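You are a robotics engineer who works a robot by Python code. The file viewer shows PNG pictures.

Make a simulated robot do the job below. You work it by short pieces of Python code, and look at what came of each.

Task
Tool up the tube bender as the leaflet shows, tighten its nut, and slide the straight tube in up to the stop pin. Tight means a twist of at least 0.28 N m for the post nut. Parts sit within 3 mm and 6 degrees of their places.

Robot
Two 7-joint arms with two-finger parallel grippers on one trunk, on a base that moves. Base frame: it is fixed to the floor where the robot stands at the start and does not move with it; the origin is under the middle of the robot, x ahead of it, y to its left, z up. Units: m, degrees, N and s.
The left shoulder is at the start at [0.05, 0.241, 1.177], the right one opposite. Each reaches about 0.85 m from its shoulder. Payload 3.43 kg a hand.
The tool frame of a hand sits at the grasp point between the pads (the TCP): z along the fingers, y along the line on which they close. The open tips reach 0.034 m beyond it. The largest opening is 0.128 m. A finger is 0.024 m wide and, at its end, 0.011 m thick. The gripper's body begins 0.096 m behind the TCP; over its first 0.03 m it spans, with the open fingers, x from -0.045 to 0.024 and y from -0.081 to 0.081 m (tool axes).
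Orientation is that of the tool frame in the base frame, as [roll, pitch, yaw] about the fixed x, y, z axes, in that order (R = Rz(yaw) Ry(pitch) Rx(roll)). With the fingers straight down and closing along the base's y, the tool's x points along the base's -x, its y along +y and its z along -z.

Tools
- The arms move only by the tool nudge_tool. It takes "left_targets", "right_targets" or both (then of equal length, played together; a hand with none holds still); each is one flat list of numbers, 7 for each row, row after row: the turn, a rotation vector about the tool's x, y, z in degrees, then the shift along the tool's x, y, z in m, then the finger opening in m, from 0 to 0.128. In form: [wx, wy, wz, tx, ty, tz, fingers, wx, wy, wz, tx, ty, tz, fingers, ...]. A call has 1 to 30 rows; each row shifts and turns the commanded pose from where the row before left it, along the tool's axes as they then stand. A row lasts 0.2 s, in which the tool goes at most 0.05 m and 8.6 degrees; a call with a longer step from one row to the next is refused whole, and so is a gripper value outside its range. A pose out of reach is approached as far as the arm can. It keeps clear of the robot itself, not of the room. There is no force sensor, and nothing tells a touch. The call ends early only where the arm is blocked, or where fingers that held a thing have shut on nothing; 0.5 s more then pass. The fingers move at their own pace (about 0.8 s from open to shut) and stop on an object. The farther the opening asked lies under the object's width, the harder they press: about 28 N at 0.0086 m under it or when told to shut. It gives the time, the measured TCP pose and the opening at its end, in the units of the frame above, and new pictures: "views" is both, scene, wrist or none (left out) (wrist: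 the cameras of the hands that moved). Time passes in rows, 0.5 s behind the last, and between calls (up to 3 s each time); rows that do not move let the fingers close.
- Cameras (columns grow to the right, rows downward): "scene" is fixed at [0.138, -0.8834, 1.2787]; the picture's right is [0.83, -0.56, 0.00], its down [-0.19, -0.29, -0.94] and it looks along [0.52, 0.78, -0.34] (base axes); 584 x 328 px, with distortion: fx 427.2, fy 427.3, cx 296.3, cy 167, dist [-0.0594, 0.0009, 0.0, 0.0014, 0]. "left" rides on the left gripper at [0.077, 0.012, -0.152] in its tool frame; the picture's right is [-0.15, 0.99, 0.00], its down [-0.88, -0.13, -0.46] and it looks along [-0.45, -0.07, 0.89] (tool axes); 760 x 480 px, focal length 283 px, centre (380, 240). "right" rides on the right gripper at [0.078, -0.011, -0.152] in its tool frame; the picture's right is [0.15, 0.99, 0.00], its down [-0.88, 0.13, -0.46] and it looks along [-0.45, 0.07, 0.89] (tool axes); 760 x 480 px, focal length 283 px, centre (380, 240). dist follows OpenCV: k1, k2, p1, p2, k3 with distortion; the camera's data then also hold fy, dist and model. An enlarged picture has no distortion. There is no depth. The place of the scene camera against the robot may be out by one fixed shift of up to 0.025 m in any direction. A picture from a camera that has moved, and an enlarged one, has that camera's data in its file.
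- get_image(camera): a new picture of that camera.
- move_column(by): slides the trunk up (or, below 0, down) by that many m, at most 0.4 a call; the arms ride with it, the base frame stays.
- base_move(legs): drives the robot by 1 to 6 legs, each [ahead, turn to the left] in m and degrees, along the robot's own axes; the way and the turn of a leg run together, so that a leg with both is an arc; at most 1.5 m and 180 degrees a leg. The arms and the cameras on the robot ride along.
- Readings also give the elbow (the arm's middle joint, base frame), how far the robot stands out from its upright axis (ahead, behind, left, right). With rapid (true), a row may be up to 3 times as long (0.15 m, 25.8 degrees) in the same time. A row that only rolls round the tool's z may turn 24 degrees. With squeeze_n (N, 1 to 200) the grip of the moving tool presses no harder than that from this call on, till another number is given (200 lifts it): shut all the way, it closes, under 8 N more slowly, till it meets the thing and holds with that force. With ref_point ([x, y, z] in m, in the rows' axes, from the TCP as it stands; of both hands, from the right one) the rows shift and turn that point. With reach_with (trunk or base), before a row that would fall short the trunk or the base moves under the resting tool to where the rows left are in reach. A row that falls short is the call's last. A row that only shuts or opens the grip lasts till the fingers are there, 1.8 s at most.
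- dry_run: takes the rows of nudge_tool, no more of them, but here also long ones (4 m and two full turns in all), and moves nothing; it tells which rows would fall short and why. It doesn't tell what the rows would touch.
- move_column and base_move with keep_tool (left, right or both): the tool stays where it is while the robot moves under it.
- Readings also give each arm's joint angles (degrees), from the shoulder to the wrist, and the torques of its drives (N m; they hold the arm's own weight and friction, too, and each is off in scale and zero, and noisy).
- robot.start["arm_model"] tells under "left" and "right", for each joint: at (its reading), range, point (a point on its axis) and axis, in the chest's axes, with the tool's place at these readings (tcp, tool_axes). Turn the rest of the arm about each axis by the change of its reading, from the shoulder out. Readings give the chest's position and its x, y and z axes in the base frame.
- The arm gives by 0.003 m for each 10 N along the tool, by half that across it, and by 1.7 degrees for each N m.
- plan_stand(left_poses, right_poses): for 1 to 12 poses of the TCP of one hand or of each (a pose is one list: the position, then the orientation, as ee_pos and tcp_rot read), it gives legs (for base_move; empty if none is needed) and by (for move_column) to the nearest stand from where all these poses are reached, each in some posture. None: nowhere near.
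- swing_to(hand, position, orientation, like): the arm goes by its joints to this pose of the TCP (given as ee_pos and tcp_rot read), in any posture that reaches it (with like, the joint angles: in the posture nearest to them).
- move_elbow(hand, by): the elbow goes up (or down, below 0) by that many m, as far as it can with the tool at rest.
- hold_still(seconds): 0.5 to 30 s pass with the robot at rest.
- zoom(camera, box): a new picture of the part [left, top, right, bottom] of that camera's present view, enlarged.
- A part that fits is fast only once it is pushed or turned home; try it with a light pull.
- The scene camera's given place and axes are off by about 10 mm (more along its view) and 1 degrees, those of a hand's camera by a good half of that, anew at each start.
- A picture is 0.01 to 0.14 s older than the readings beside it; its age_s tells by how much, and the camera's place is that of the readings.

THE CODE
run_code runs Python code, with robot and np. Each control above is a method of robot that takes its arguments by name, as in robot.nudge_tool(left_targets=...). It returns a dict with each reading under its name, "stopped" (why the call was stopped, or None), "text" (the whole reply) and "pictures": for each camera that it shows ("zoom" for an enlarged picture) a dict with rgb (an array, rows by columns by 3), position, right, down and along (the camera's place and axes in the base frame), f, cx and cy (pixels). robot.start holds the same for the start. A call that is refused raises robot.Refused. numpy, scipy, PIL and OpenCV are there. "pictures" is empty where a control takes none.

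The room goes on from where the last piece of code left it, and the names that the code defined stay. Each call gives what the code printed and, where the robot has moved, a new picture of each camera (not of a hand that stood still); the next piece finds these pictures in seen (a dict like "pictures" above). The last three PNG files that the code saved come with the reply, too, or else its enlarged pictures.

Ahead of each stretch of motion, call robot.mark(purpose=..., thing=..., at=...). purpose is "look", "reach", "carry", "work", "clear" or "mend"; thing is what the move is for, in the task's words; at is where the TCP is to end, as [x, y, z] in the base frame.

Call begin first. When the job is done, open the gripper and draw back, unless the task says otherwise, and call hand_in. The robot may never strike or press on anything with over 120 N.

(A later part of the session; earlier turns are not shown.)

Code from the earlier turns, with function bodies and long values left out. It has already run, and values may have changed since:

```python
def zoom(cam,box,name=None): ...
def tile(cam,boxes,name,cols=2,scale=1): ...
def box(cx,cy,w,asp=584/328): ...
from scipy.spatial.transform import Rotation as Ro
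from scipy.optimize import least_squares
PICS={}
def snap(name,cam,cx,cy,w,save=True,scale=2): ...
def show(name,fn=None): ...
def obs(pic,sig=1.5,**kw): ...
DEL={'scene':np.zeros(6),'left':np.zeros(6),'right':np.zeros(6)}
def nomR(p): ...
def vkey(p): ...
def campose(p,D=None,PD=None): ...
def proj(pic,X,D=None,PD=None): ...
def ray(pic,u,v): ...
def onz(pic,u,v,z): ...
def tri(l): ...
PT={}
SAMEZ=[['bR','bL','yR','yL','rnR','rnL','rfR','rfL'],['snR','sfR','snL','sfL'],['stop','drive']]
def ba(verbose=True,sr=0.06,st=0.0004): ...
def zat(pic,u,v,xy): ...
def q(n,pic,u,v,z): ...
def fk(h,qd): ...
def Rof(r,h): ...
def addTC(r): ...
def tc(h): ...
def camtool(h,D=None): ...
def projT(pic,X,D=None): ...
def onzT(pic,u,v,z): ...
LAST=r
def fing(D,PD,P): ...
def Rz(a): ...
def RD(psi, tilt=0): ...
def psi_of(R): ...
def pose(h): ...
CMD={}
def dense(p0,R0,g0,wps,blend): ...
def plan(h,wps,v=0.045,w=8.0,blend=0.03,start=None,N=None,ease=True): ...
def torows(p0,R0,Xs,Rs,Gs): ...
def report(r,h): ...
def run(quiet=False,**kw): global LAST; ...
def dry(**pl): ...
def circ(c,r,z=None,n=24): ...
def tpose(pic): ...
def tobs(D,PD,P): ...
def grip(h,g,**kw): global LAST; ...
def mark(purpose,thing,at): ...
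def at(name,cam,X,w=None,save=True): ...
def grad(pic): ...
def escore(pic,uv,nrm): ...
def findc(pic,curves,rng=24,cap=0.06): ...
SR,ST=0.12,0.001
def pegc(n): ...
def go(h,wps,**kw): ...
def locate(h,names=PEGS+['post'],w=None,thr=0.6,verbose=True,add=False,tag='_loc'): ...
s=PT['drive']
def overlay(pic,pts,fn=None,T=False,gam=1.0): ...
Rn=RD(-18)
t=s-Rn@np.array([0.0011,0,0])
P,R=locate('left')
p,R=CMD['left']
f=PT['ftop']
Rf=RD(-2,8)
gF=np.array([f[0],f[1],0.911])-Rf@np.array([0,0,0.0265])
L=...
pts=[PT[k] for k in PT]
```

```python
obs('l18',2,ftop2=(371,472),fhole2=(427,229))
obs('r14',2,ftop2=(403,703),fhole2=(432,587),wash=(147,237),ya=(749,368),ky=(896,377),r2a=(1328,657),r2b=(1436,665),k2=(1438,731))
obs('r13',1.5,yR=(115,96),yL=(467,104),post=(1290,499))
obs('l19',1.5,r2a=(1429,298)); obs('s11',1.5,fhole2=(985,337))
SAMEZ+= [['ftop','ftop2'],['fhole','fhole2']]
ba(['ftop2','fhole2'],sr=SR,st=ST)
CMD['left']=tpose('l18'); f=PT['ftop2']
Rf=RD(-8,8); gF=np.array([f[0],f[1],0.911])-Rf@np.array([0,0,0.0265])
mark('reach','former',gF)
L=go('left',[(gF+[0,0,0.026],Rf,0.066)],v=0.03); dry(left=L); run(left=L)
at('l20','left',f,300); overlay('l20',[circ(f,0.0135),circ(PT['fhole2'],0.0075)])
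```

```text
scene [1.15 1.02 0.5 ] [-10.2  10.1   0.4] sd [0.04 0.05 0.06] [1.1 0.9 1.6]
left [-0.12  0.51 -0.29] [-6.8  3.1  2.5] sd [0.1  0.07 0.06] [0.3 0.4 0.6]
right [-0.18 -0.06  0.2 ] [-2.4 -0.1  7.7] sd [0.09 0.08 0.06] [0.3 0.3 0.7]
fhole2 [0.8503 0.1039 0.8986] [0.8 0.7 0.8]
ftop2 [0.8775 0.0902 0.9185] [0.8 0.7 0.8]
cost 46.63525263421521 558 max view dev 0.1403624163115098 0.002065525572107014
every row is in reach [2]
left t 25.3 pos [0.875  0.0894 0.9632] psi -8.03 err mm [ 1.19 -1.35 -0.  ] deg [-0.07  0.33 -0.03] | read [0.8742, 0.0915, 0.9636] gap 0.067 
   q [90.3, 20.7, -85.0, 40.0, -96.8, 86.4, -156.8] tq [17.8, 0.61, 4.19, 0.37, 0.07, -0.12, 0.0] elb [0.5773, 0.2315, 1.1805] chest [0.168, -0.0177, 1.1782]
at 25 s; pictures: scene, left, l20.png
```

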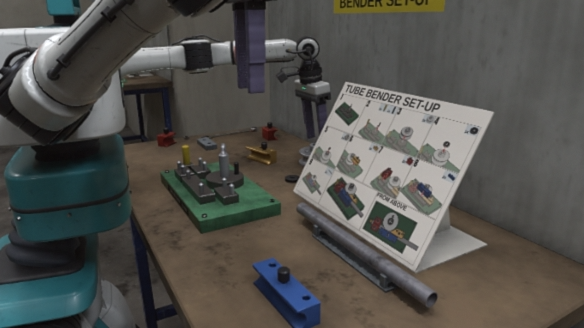

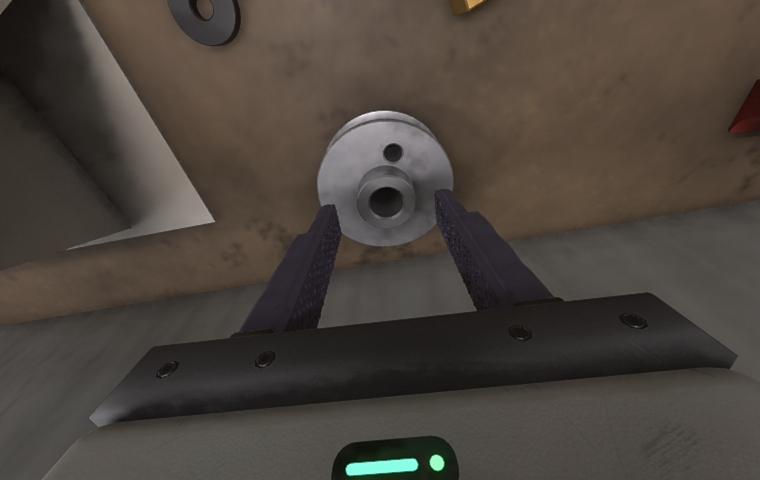

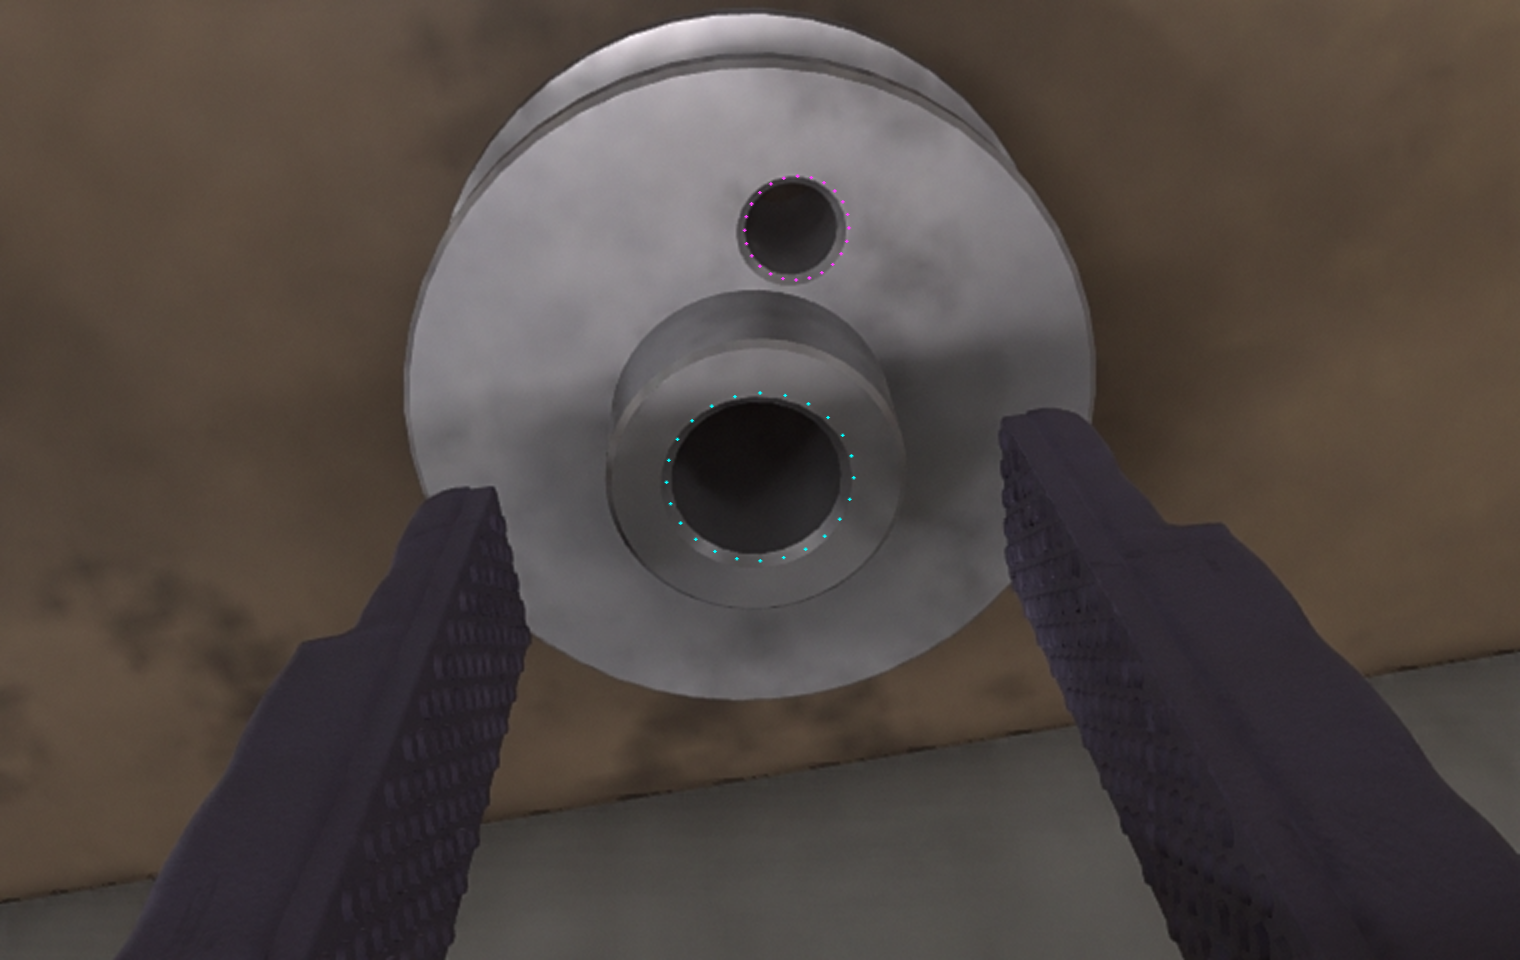

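```python
obs('l20',2,ftop2=(756,482),fhole2=(791,231))
ba(['ftop2','fhole2'],sr=SR,st=ST)
CMD['left']=tpose('l20'); print(CMD['left'][0]); f=PT['ftop2']
gF=np.array([f[0],f[1],0.9105])-Rf@np.array([0,0,0.0265])
run(left=go('left',[(gF,Rf,0.058)],v=0.015)); grip('left',0.0)
at('l21','left',f,300)
```

```text
scene [1.15 1.03 0.5 ] [-10.3  10.1   0.3] sd [0.04 0.05 0.06] [1.1 0.9 1.6]
left [-0.12  0.51 -0.28] [-6.8  3.1  2.5] sd [0.1  0.07 0.06] [0.3 0.4 0.6]
right [-0.17 -0.06  0.21] [-2.4 -0.1  7.7] sd [0.09 0.07 0.06] [0.3 0.3 0.7]
fhole2 [0.8502 0.1037 0.8986] [0.7 0.6 0.8]
ftop2 [0.8775 0.0901 0.9185] [0.7 0.6 0.8]
cost 46.901098800000995 568 max view dev 0.13950025868014623 0.0020721463735025635
[0.8749 0.0899 0.9632]
left t 26.3 pos [0.8748 0.0894 0.9346] psi -7.97 err mm [ 1.03 -1.19 -2.16] deg [-0.34 -0.04  0.03] | read [0.8742, 0.0904, 0.9357] gap 0.0583 
   q [87.6, 21.8, -85.3, 42.0, -97.3, 83.3, -155.7] tq [17.89, 0.9, 4.1, 0.21, 0.0, -0.03, -0.02] elb [0.5798, 0.24, 1.1632] chest [0.168, -0.0178, 1.1782]
left t 27.6 pos [0.8733 0.0897 0.9371] psi -8.03 err mm [-0.49 -0.94  0.35] deg [-0.12 -0.29 -0.03] | read [0.8741, 0.0905, 0.9361] gap 0.0432 
   q [87.7, 21.9, -85.5, 42.4, -97.6, 83.3, -155.3] tq [18.15, -0.05, 3.71, 0.13, -0.17, -0.03, 0.13] elb [0.5767, 0.2412, 1.1671] chest [0.168, -0.0179, 1.1782]
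at 28 s; pictures: scene, left, l21.png
```

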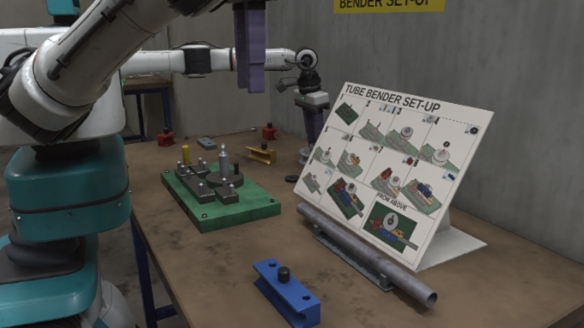

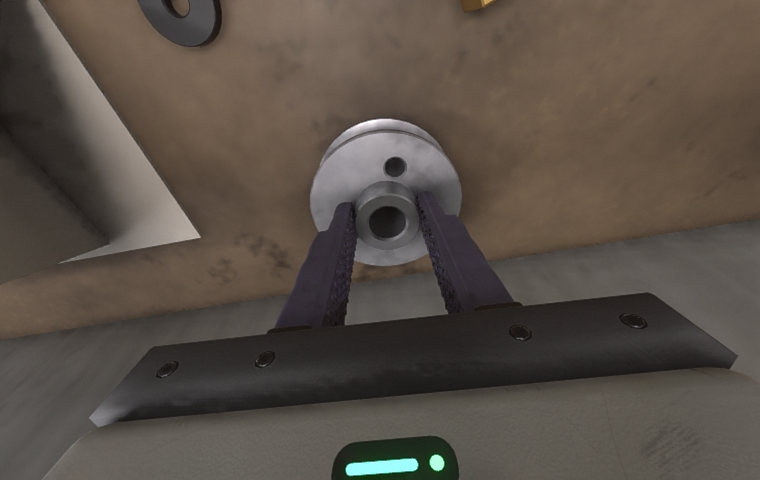

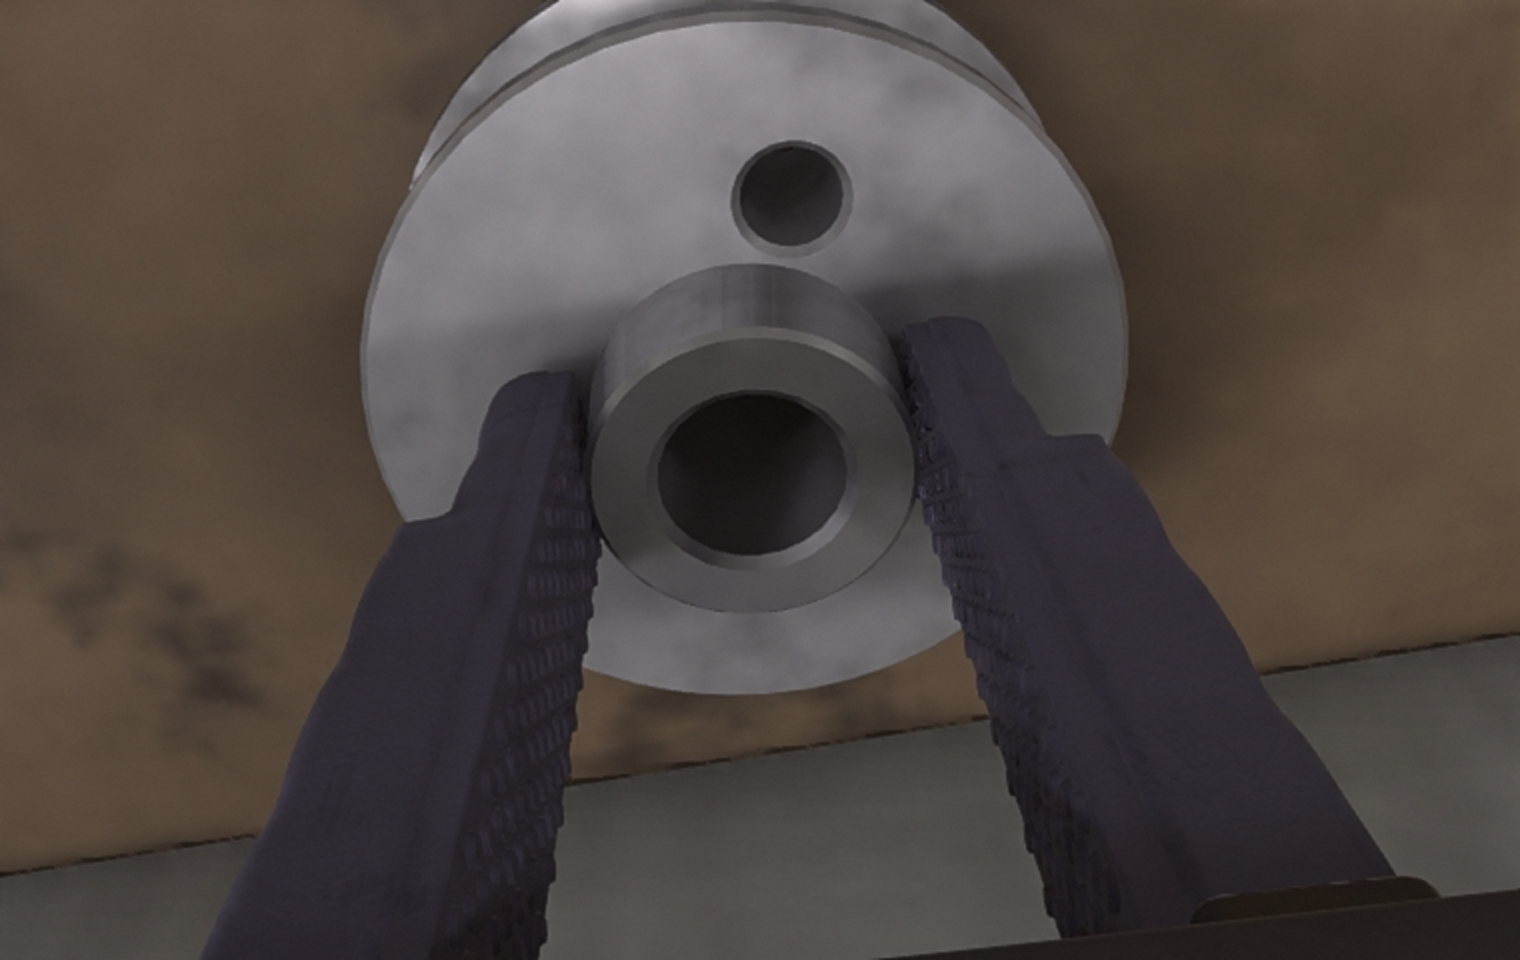

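```python
obs('l21',2,ftop2=(752,479),fhole2=(792,198))
ba([],sr=SR,st=ST)
p,R=tpose('l21'); print(p,Ro.from_matrix(R@Rf.T).as_rotvec(degrees=True))
f=PT['ftop2']; d=PT['fhole2']-f; a0=np.degrees(np.arctan2(d[1],d[0])); d=PT['drive']-PT['post']; a1=np.degrees(np.arctan2(d[1],d[0])); rot=(a1-a0)%360; print(a0,a1,rot)
FT=(R.T@(f-p),R.T@Rz(a0))  # former frame (origin hub top, x to hole) in tool
po=PT['post']; Re=Rz(rot)@R; e=np.array([po[0],po[1],po[2]+0.0565+0.012])-Re@FT[0]; print(e)
CMD['left']=(p,R)
mark('carry','former',e-[0,0,0.093])
w1=p+[0,0,0.02]; w2=np.array([p[0]-0.10,p[1]-0.015,1.07]); w3=np.array([e[0]+0.08,e[1]+0.02,e[2]+0.012])
L=go('left',[(w1,R),(w2,Rz(rot*0.33)@R),(w3,Rz(rot*0.76)@R),(e,Re)],v=0.02,w=8.4,blend=0.04); dry(left=L); print(L['X'])
```

```text
[0.8737 0.0904 0.937 ] [-0.0912 -0.3056 -0.0184]
153.5135438402046 -5.1077650930838505 201.37869106671155
[0.5459 0.0222 1.0783]
every row is in reach [27]
[[0.8737 0.0904 0.9469]
 [0.8661 0.0892 0.9635]
 [0.8579 0.088  0.9744]
 [0.8468 0.0863 0.9875]
 [0.8343 0.0845 1.0016]
 [0.8218 0.0826 1.0157]
 [0.8093 0.0807 1.0298]
 [0.7968 0.0788 1.0438]
 [0.7832 0.0765 1.0558]
 [0.7688 0.0738 1.0648]
 [0.7564 0.0713 1.0702]
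 [0.7431 0.0685 1.0739]
 [0.7291 0.0654 1.0761]
 [0.7149 0.0622 1.0781]
 [0.7007 0.059  1.08  ]
 [0.6865 0.0558 1.082 ]
 [0.6724 0.0527 1.0839]
 [0.6582 0.0495 1.0858]
 [0.644  0.0462 1.087 ]
 [0.6299 0.0429 1.0875]
 [0.616  0.0396 1.0873]
 [0.6022 0.0363 1.0864]
 [0.5885 0.0329 1.0847]
 [0.5747 0.0295 1.0826]
 [0.561  0.026  1.0806]
 [0.5507 0.0234 1.079 ]
 [0.5459 0.0222 1.0783]]
at 28 s; pictures: scene
```

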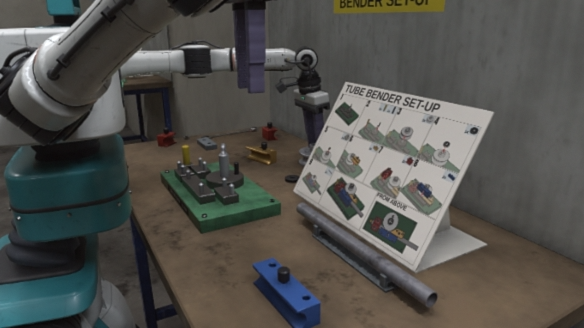

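```python
def part(L,i,j=None):
    j=j or len(L['rows']); return {'rows':L['rows'][i:j],'end':(L['X'][j-1],L['R'][j-1])}
def same(name,like):
    p=PICS[like]; z=p['f']/283.1; w=760/z; return snap(name,p['cam'],380+(380-p['cx'])/z,240+(240-p['cy'])/z,w,save=False)
def fcurves(o,Ro_):
    return [o+circ([0,0,0],0.0137,n=40)@Ro_.T,o+circ([0.0308,0,-0.02],0.0078,n=30)@Ro_.T]
run(left=part(L,0,2))
same('l22','l21'); p,R=tpose('l22'); b,sc=findc('l22',fcurves(p+R@FT[0],R@FT[1])); print(b,sc)
if np.linalg.norm(b)<6 and sc>0.4:
    run(left=part(L,2)); P,R=locate('left',add=False,tag='B')
    same('l22','l21'); p,R=tpose('l22'); print([findc('l22',[c]) for c in fcurves(p+R@FT[0],R@FT[1])])
overlay('l22',fcurves(p+R@FT[0],R@FT[1]))
at('s12','scene',po+[0,0,0.0],130)
```

```text
left t 28.5 pos [0.8668 0.0886 0.964 ] psi -6.60 err mm [ 0.62 -0.61  0.54] deg [ 0.08 -0.04  0.12] | read [0.8667, 0.0877, 0.9635] gap 0.0432 
   q [90.1, 23.3, -85.2, 46.3, -97.2, 86.3, -151.8] tq [21.69, 0.48, 5.83, 0.21, -0.21, -0.3, 0.02] elb [0.5759, 0.2453, 1.1773] chest [0.1695, -0.0164, 1.1763]
[0.   5.75] 0.636228001397134
left t 33.9 pos [0.5466 0.0249 1.0792] psi -166.99 err mm [0.72 2.67 0.93] deg [ 0.25 -0.13 -0.35] | read [0.5465, 0.0236, 1.0786] gap 0.0432 
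   q [122.7, 36.5, -103.1, 110.1, -55.1, 87.5, 94.8] tq [13.1, -0.09, 6.9, -3.66, 0.46, -0.01, 0.01] elb [0.5193, 0.3251, 1.3137] chest [0.1692, -0.0166, 1.1758]
located by [('yR', 0.3), ('rnL', 0.4), ('rfR', 1.3), ('rfL', 0.5)] 
  pos [0.5463 0.0238 1.079 ] psi -166.98 zaxis [-0.1391 -0.028  -0.9899] vs cmd mm [0.42 1.59 0.7 ] deg [ 0.22 -0.11 -0.34]
[(array([0., 5.]), np.float64(0.8126823452129266)), (array([-1.,  4.]), np.float64(0.6819840492498319))]
at 34 s; pictures: scene, left, l22.png, s12.png
```

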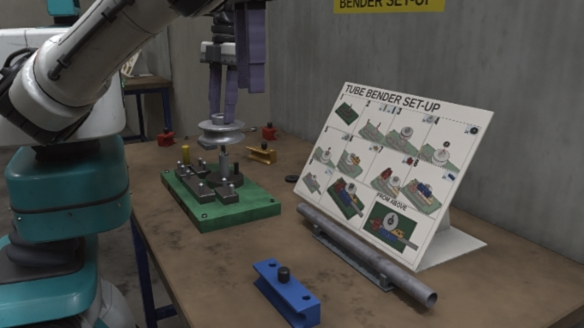

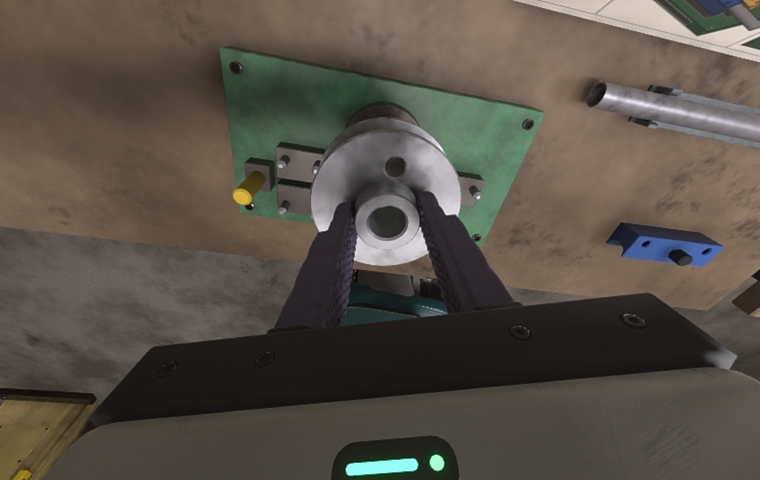

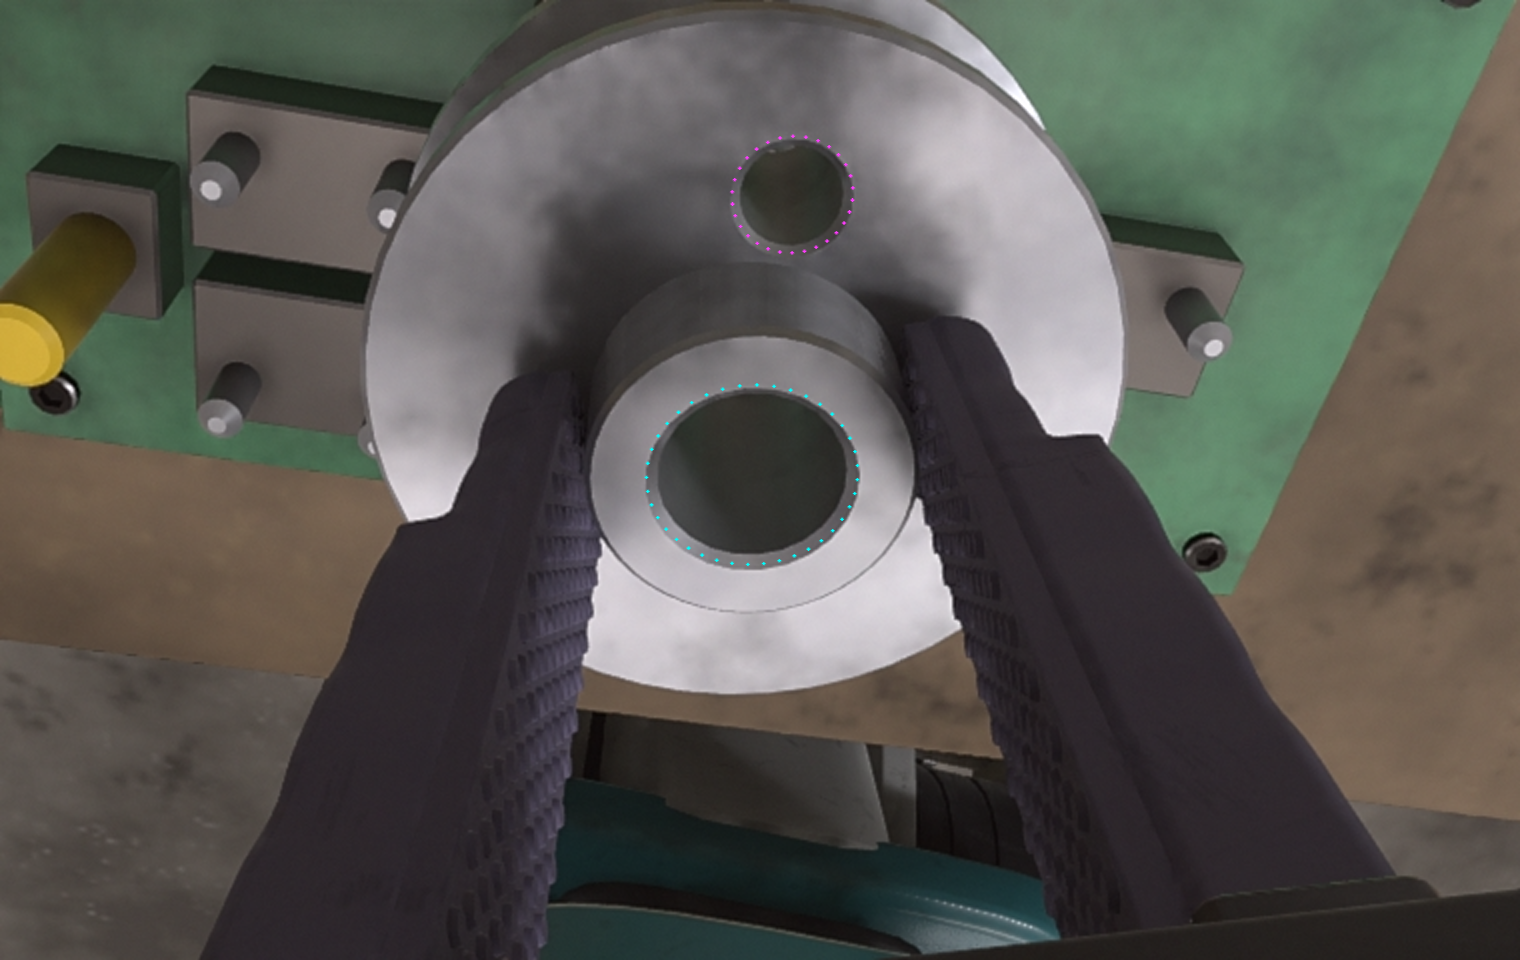

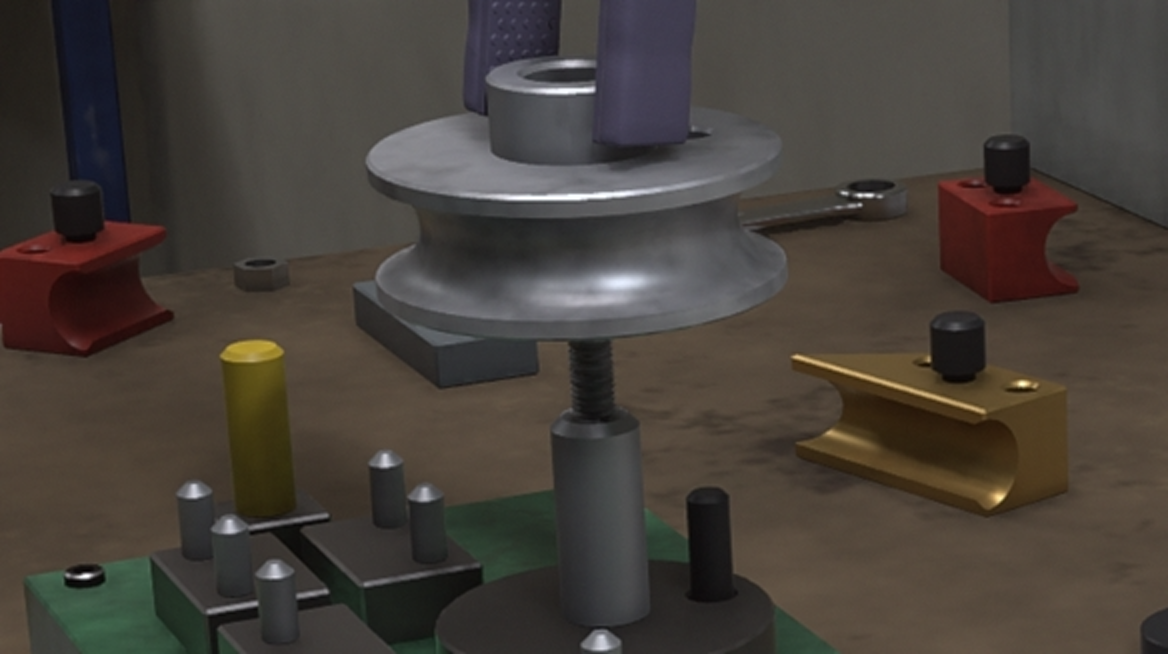

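```python
obs('l22',1.5,rfL=(210.5,189),rfR=(387,216),rnL=(217.5,424),yR=(1213,347),snR=(1207,554))
at('r15','right',po+[0,0,0.01],200)
P_,R_=locate('right',add=True,tag='C')
ba([],sr=SR,st=ST); print(DEL)
def fitobj(pics,curvef,x0,rng=(14,8,4,3),sig=None,verbose=True):
    x=np.array(x0,float)
    for r_ in rng:
        D=[]
        for pic in pics:
            for i,X in enumerate(curvef(x,pic)):
                u=proj(pic,X); t=np.gradient(u,axis=0); n=np.stack([t[:,1],-t[:,0]],1); n/=np.linalg.norm(n,axis=1)[:,None]
                a=np.arange(-r_,r_+.01,0.25); e=escore(pic,u[:,None]+a[None,:,None]*n[:,None],n[:,None])*np.exp(-0.5*(a/r_*1.3)**2)
                D.append((pic,i,u+a[e.argmax(1)][:,None]*n,n,np.minimum(e.max(1)/0.04,1)))
        def res(y):
            C={pic:curvef(y,pic) for pic in pics}
            return np.concatenate([((proj(pic,C[pic][i])-u)*n).sum(1)*w for pic,i,u,n,w in D]+([(y-x0)/sig] if sig is not None else []))
        s_=least_squares(res,x,loss='cauchy',f_scale=1.5,x_scale='jac'); x=s_.x
    if verbose: print('fit',x,'med',np.median(abs(s_.fun)))
    return x
P,R=tpose('l22'); o=P+R@FT[0]; Rw=R@FT[1]
x=fitobj(['l22'],lambda x,pic:fcurves(o+[x[0],x[1],0],Rz(x[2])@Rw),[-0.0007,0,0],rng=(4,3,2))
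o=o+[x[0],x[1],0]; Rw=Rz(x[2])@Rw; FT=(R.T@(o-P),R.T@Rw); po=PT['post']
print(o,po,Ro.from_matrix(Rw).as_euler('xyz',degrees=True))
def fall(o,Rw): return fcurves(o,Rw)+[o+circ([0,0,-0.021],0.0535,n=60)@Rw.T,o+circ([0,0,-0.056],0.0535,n=60)@Rw.T]
for k in('l22','s12','r15'): overlay(k,fall(o,Rw))
```

```text
located by [('bR', 0.3), ('bL', 0.1), ('yR', 0.0), ('yL', 0.1), ('rnR', 0.1), ('rnL', 0.8), ('rfL', 0.6)] 
  pos [ 0.4512 -0.2922  1.199 ] psi -11.87 zaxis [-0.0011  0.002  -1.    ] vs cmd mm [ 1.21 -2.22 -0.98] deg [0.12 0.06 0.13]
{'scene': array([ 0.0201,  0.0179,  0.0088, -0.0104,  0.0102,  0.0006]), 'left': array([-0.0021,  0.0085, -0.0049, -0.0067,  0.0031,  0.0026]), 'right': array([-0.0028, -0.0011,  0.0036, -0.0024, -0.0001,  0.0078])}
fit [-0.0006 -0.0001  0.2713] med 0.2697629796117663
[0.5422 0.0231 1.0607] [0.5425 0.0215 0.9912] [ 0.2393 -0.0946 -5.1842]
at 34 s; pictures: l22.png, s12.png, r15.png
```

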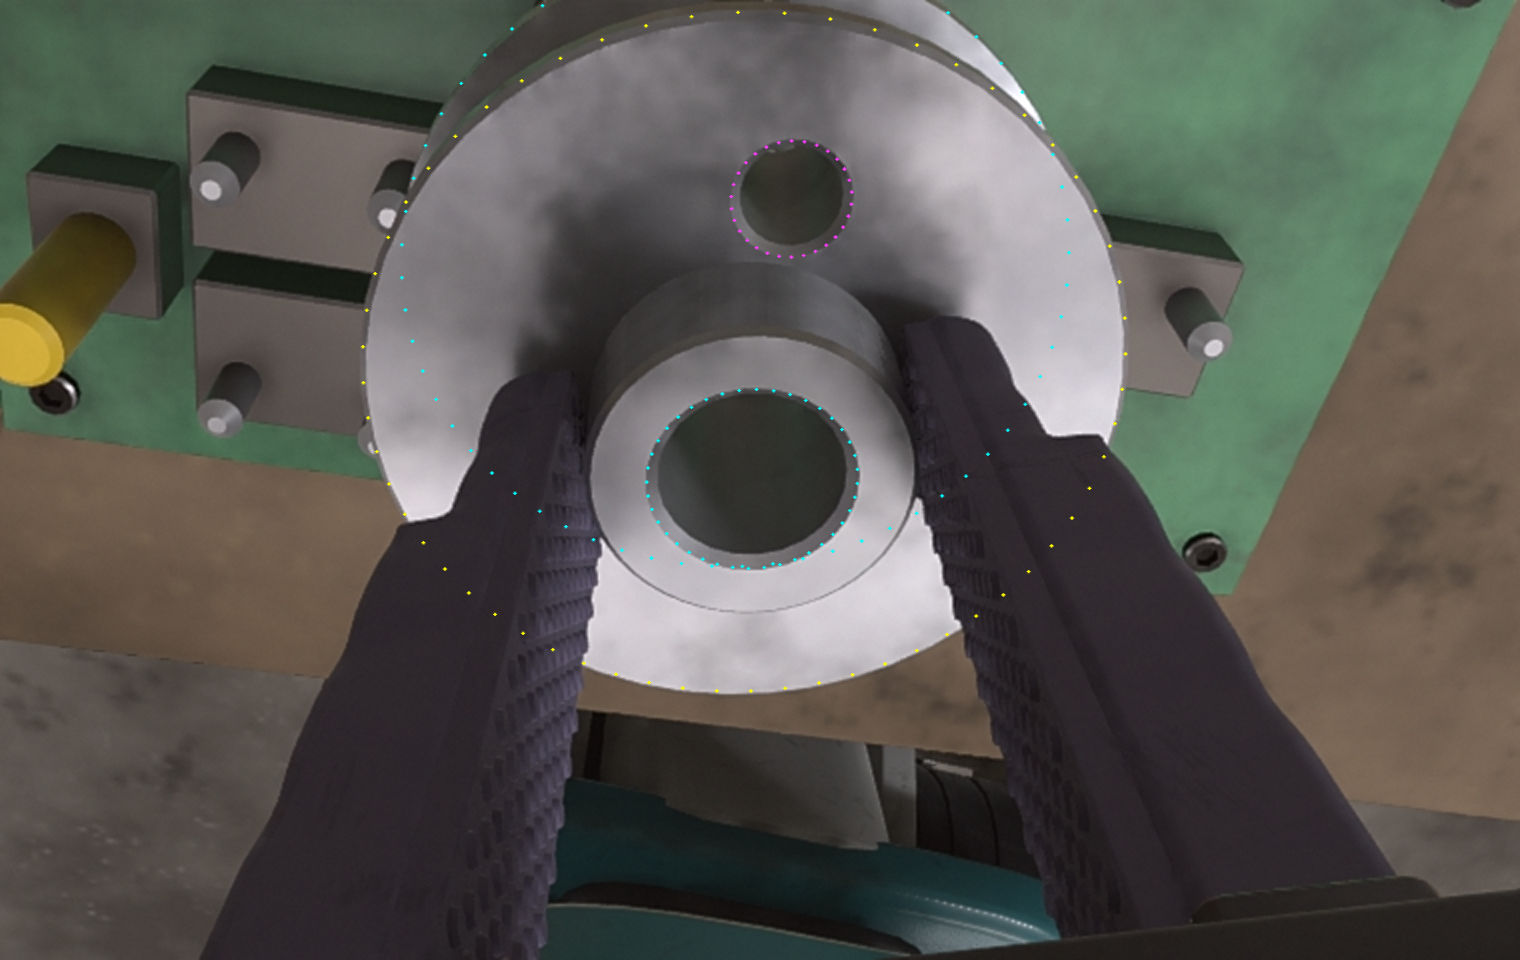

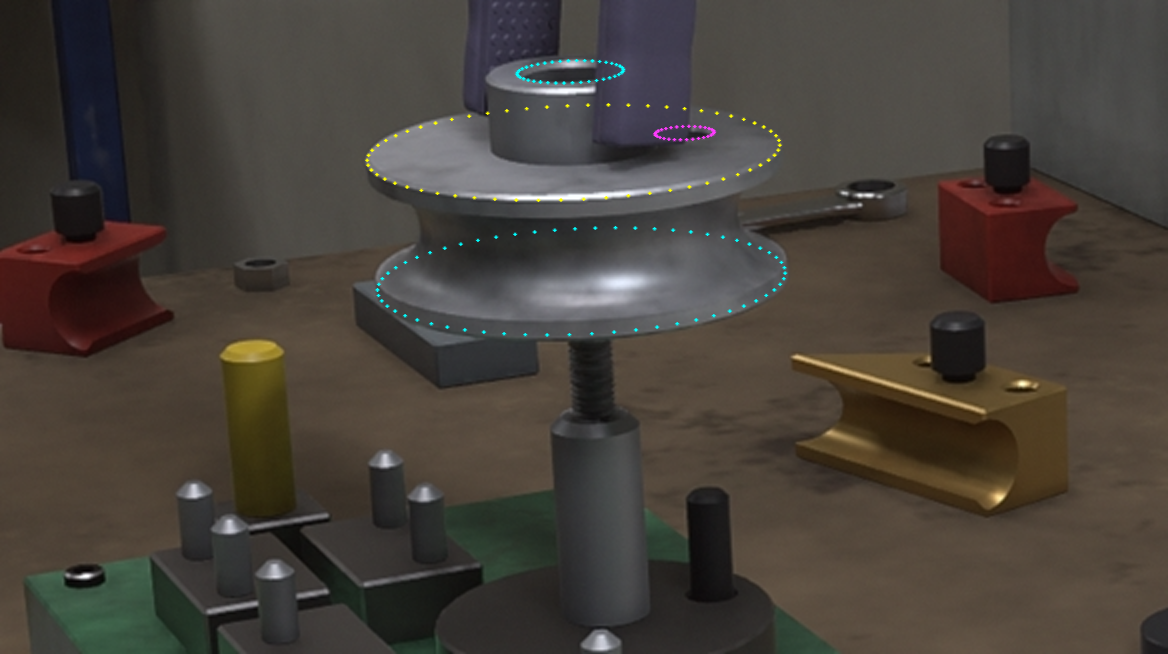

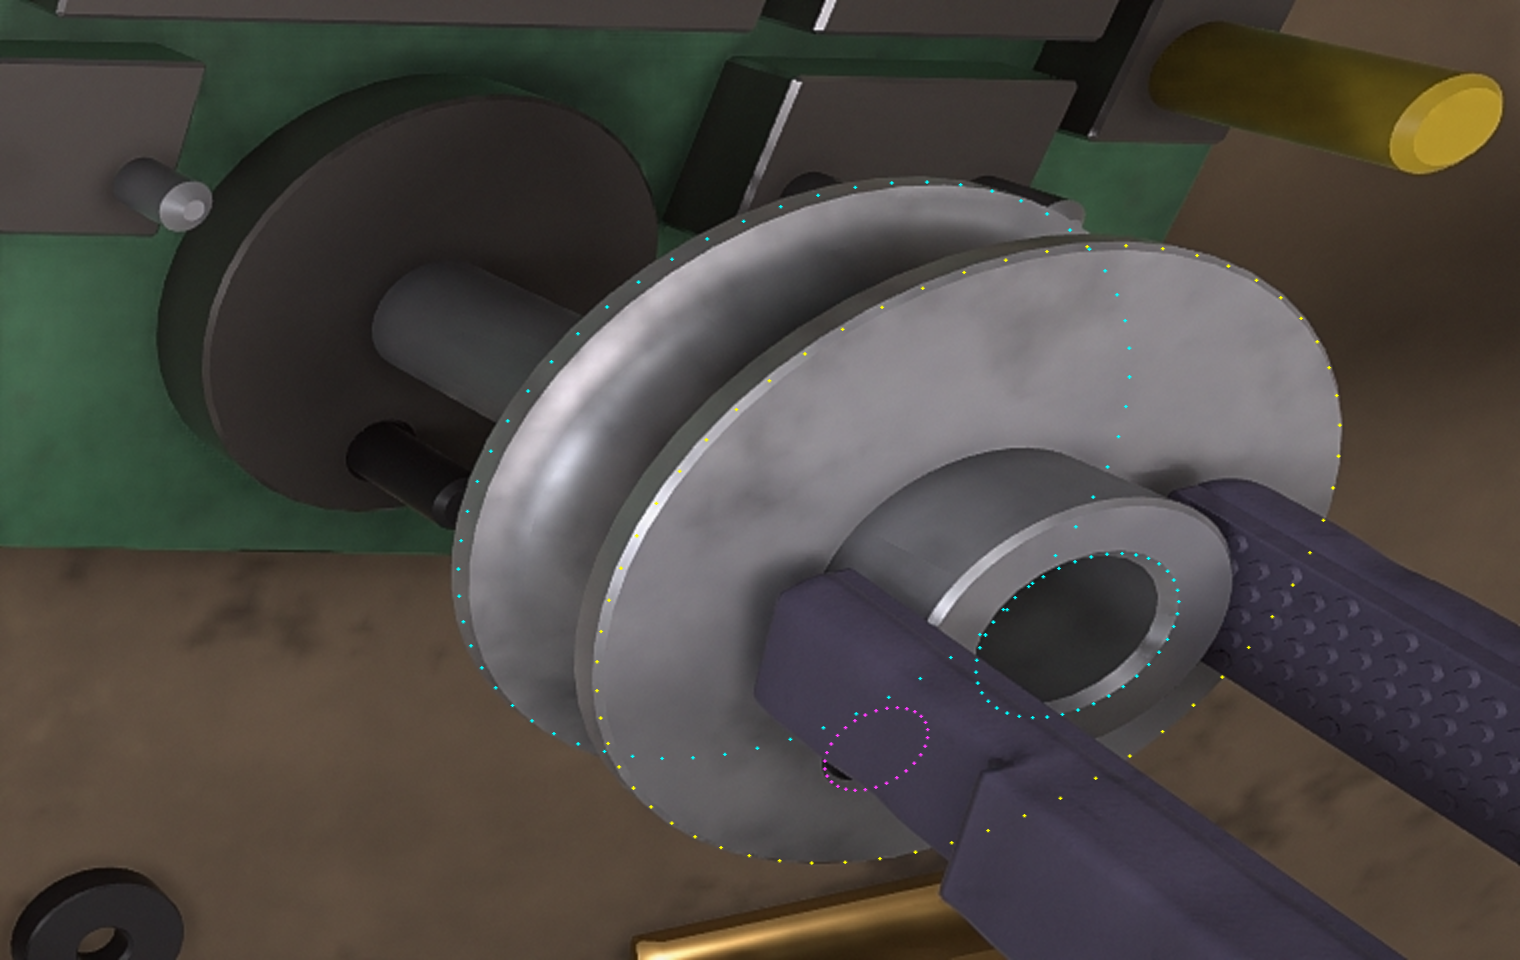

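```python
CMD['left']=(P,R)
def toolfor(o,Rw,FT): R=Rw@FT[1].T; return np.array(o)-R@FT[0],R
a=-5.0
run(left=go('left',[toolfor([po[0],po[1],1.047],Rz(a),FT),toolfor([po[0],po[1],1.001],Rz(a),FT)],v=0.012,blend=0.003))
P,R=locate('left',names=['yR','rnL','rfR','rfL','bR','rnR'])
o=P+R@FT[0]; Rw=R@FT[1]; print(o,Ro.from_matrix(Rw).as_euler('xyz',degrees=True))
at('s13','scene',po-[0,0,0.03]); overlay('s13',fall(o,Rw))
```

```text
left t 36.1 pos [0.5465 0.023  1.0202] psi -166.65 err mm [-0.12  0.5   0.64] deg [-0.06  0.27  0.15] | read [0.5467, 0.0243, 1.0204] gap 0.0432 
   q [117.0, 37.0, -106.6, 113.7, -61.7, 80.9, 96.3] tq [14.24, 0.24, 7.0, -3.17, 0.57, 0.09, -0.03] elb [0.5331, 0.3264, 1.289] chest [0.1691, -0.0165, 1.1758]
located by [('yR', 0.1), ('rnL', 0.4), ('rfR', 0.3), ('rfL', 0.3), ('rnR', 0.1)] 
  pos [0.5469 0.023  1.0203] psi -166.64 zaxis [-0.1452 -0.0339 -0.9888] vs cmd mm [0.22 0.52 0.81] deg [-0.07  0.25  0.16]
[0.5426 0.022  1.0018] [-0.0938  0.2459 -4.8391]
at 36 s; pictures: scene, left, s13.png
```

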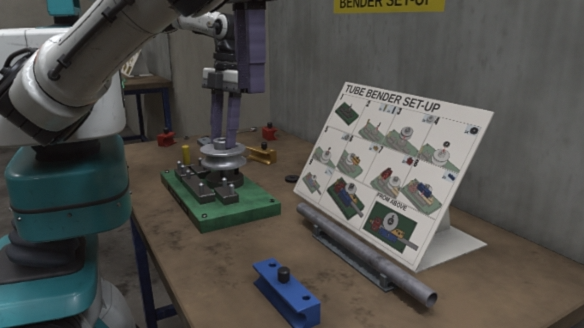

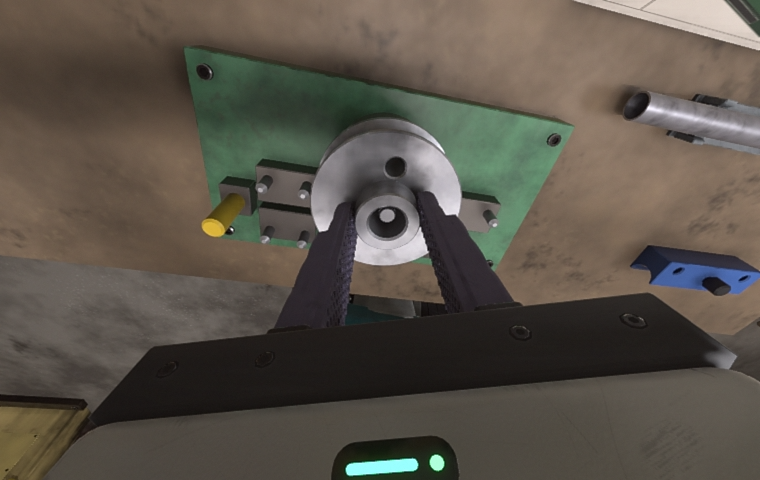

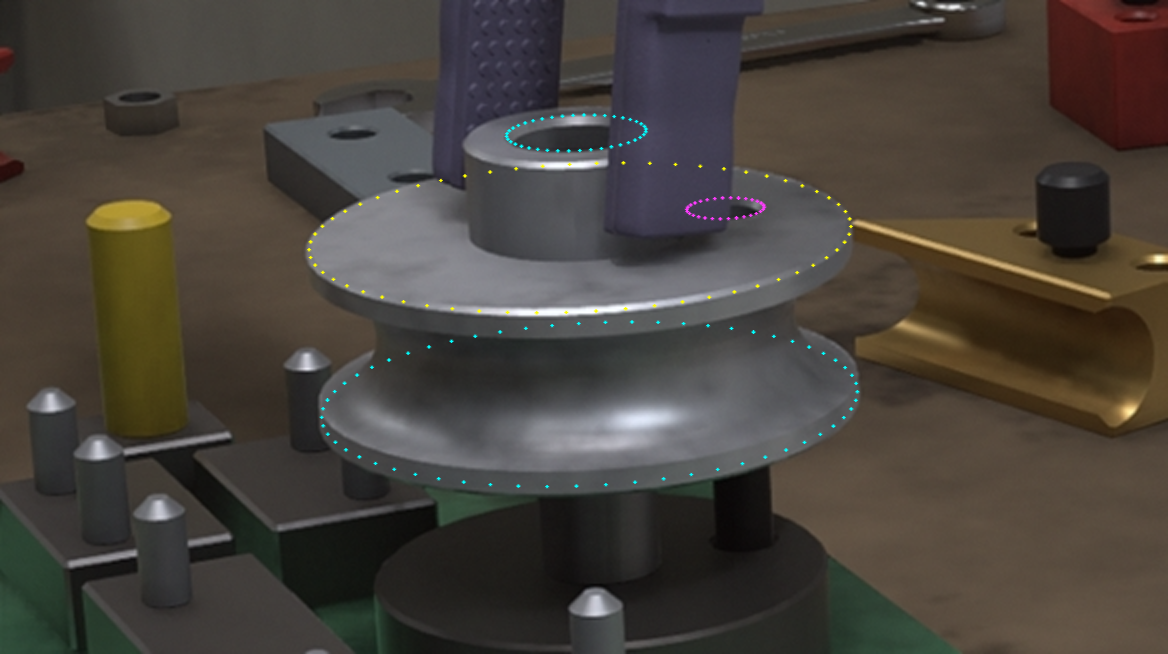

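```python
CMD['left']=(P,R)
run(left=go('left',[toolfor([po[0],po[1],0.997],Rz(a),FT),toolfor([po[0],po[1],0.9665],Rz(a),FT)],v=0.008,blend=0.002))
P,R=locate('left',names=['yR','rnL','rfR','rfL','bR','rnR'])
o=P+R@FT[0]; Rw=R@FT[1]; print(o,Ro.from_matrix(Rw).as_euler('xyz',degrees=True))
at('s13','scene',po-[0,0,0.04]); overlay('s13',fall(o,Rw))
```

```text
left t 37.5 pos [0.5466 0.0216 0.9859] psi -166.58 err mm [ 0.   -0.9   0.86] deg [-0.01 -0.07  0.22] | read [0.5464, 0.0219, 0.9864] gap 0.0432 
   q [113.5, 36.6, -108.9, 114.9, -66.1, 77.3, 97.3] tq [10.56, -1.43, 5.62, -1.05, 0.86, -0.58, 0.03] elb [0.54, 0.3247, 1.2762] chest [0.169, -0.0163, 1.1759]
located by [('yR', 0.1), ('rnL', 0.1), ('rfR', 0.4), ('rfL', 0.1), ('rnR', 0.4)] 
  pos [0.5465 0.0221 0.9868] psi -166.63 zaxis [-0.1406 -0.0326 -0.9895] vs cmd mm [-0.18 -0.4   1.81] deg [ 0.   -0.01  0.18]
[0.5423 0.0211 0.9683] [ 0.003  -0.0126 -4.8235]
at 38 s; pictures: scene, left, s13.png
```

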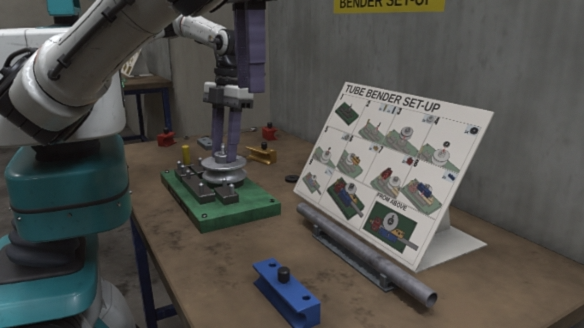

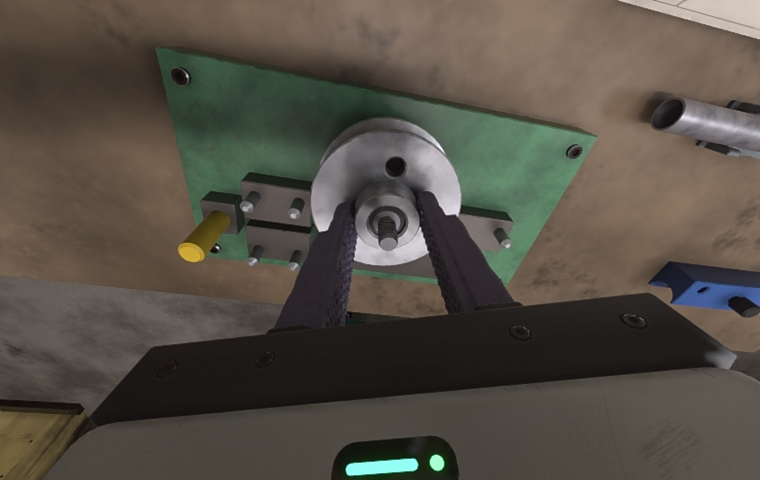

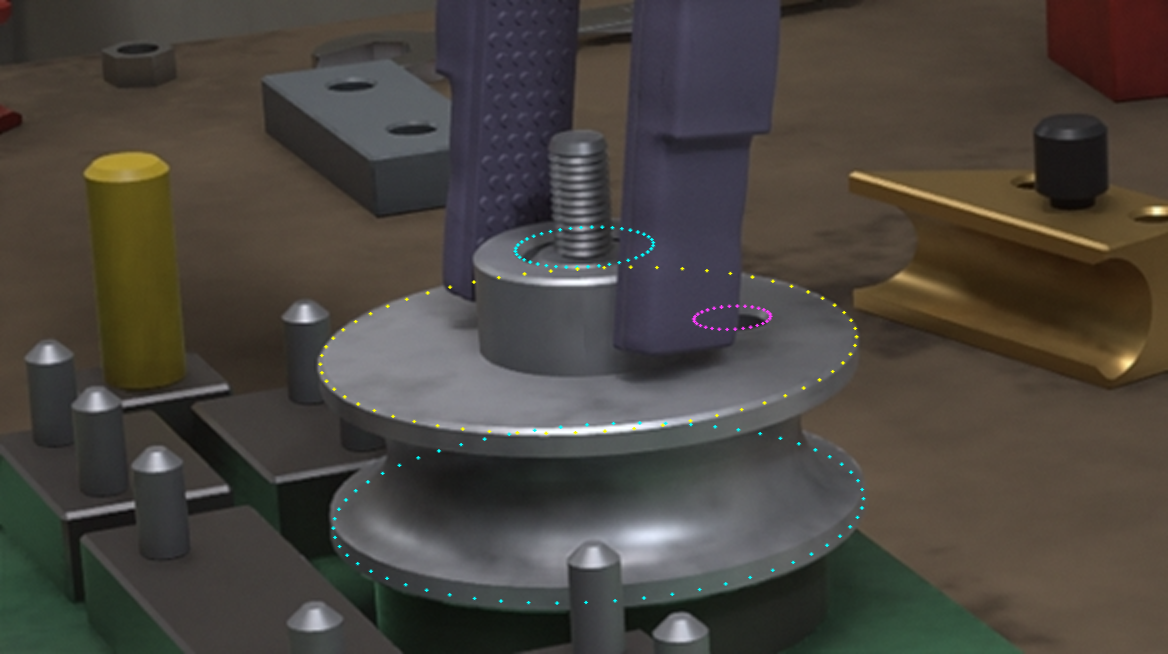

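```python
ZT=0.8605
mark('clear','former',[P[0],P[1],1.04]); grip('left',0.064)
CMD['left']=locate('left',names=['yR','rnL','rfR','rfL','rnR','post']); p,R=CMD['left']; w=PT['wash']
mark('reach','washer',[w[0],w[1],0.896])
L=go('left',[([p[0],p[1],1.012],R),([p[0]+0.005,p[1],1.055],RD(205,6)),([w[0],w[1],1.0],RD(246)),([w[0],w[1],0.918],RD(250))],blend=0.03); dry(left=L)
run(left=L)
at('l23','left',w,253);at('r16','right',w);at('s14','scene',w+[0,0,0.02])
p,R=pose('left')
def tips(p,R,g): return [p+R@np.array([sx*0.0118,sy*(g/2+0.001),0.034]) for sx in(-1,1) for sy in(-1,1)]
for k in('l23','r16','s14'): overlay(k,[circ(w,0.007),circ(w,0.02,n=40)]+tips(p,R,LAST['left_finger_gap']))
```

```text
left t 38.5 pos [0.5457 0.0227 0.984 ] psi -166.59 err mm [-0.88  0.19 -1.01] deg [0.02 0.13 0.21] | read [0.5451, 0.0235, 0.9841] gap 0.0643 
   q [113.4, 36.6, -109.0, 115.2, -66.3, 77.0, 97.6] tq [11.19, 0.1, 5.24, -1.77, 0.21, 0.1, -0.06] elb [0.536, 0.323, 1.2748] chest [0.1674, -0.017, 1.177]
located by [('yR', 0.1), ('rnL', 0.3), ('rfR', 0.4), ('rfL', 0.1), ('post', 0.7)] 
  pos [0.5451 0.0215 0.9846] psi -166.60 zaxis [-0.1423 -0.0333 -0.9893] vs cmd mm [-1.53 -0.99 -0.39] deg [-0.03  0.08  0.2 ]
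every row is in reach [11]
left t 41.0 pos [0.7351 0.0096 0.9217] psi -109.94 err mm [1.61 0.02 3.67] deg [-0.03 -0.1   0.06] | read [0.7332, 0.0102, 0.9205] gap 0.0643 
   q [104.8, 22.2, -118.6, 75.4, -70.1, 72.2, 128.7] tq [15.76, -0.32, 5.0, -2.02, 0.01, 0.05, 0.03] elb [0.5736, 0.2466, 1.2433] chest [0.1675, -0.0171, 1.1766]
at 41 s; pictures: scene, left, l23.png, r16.png, s14.png
```

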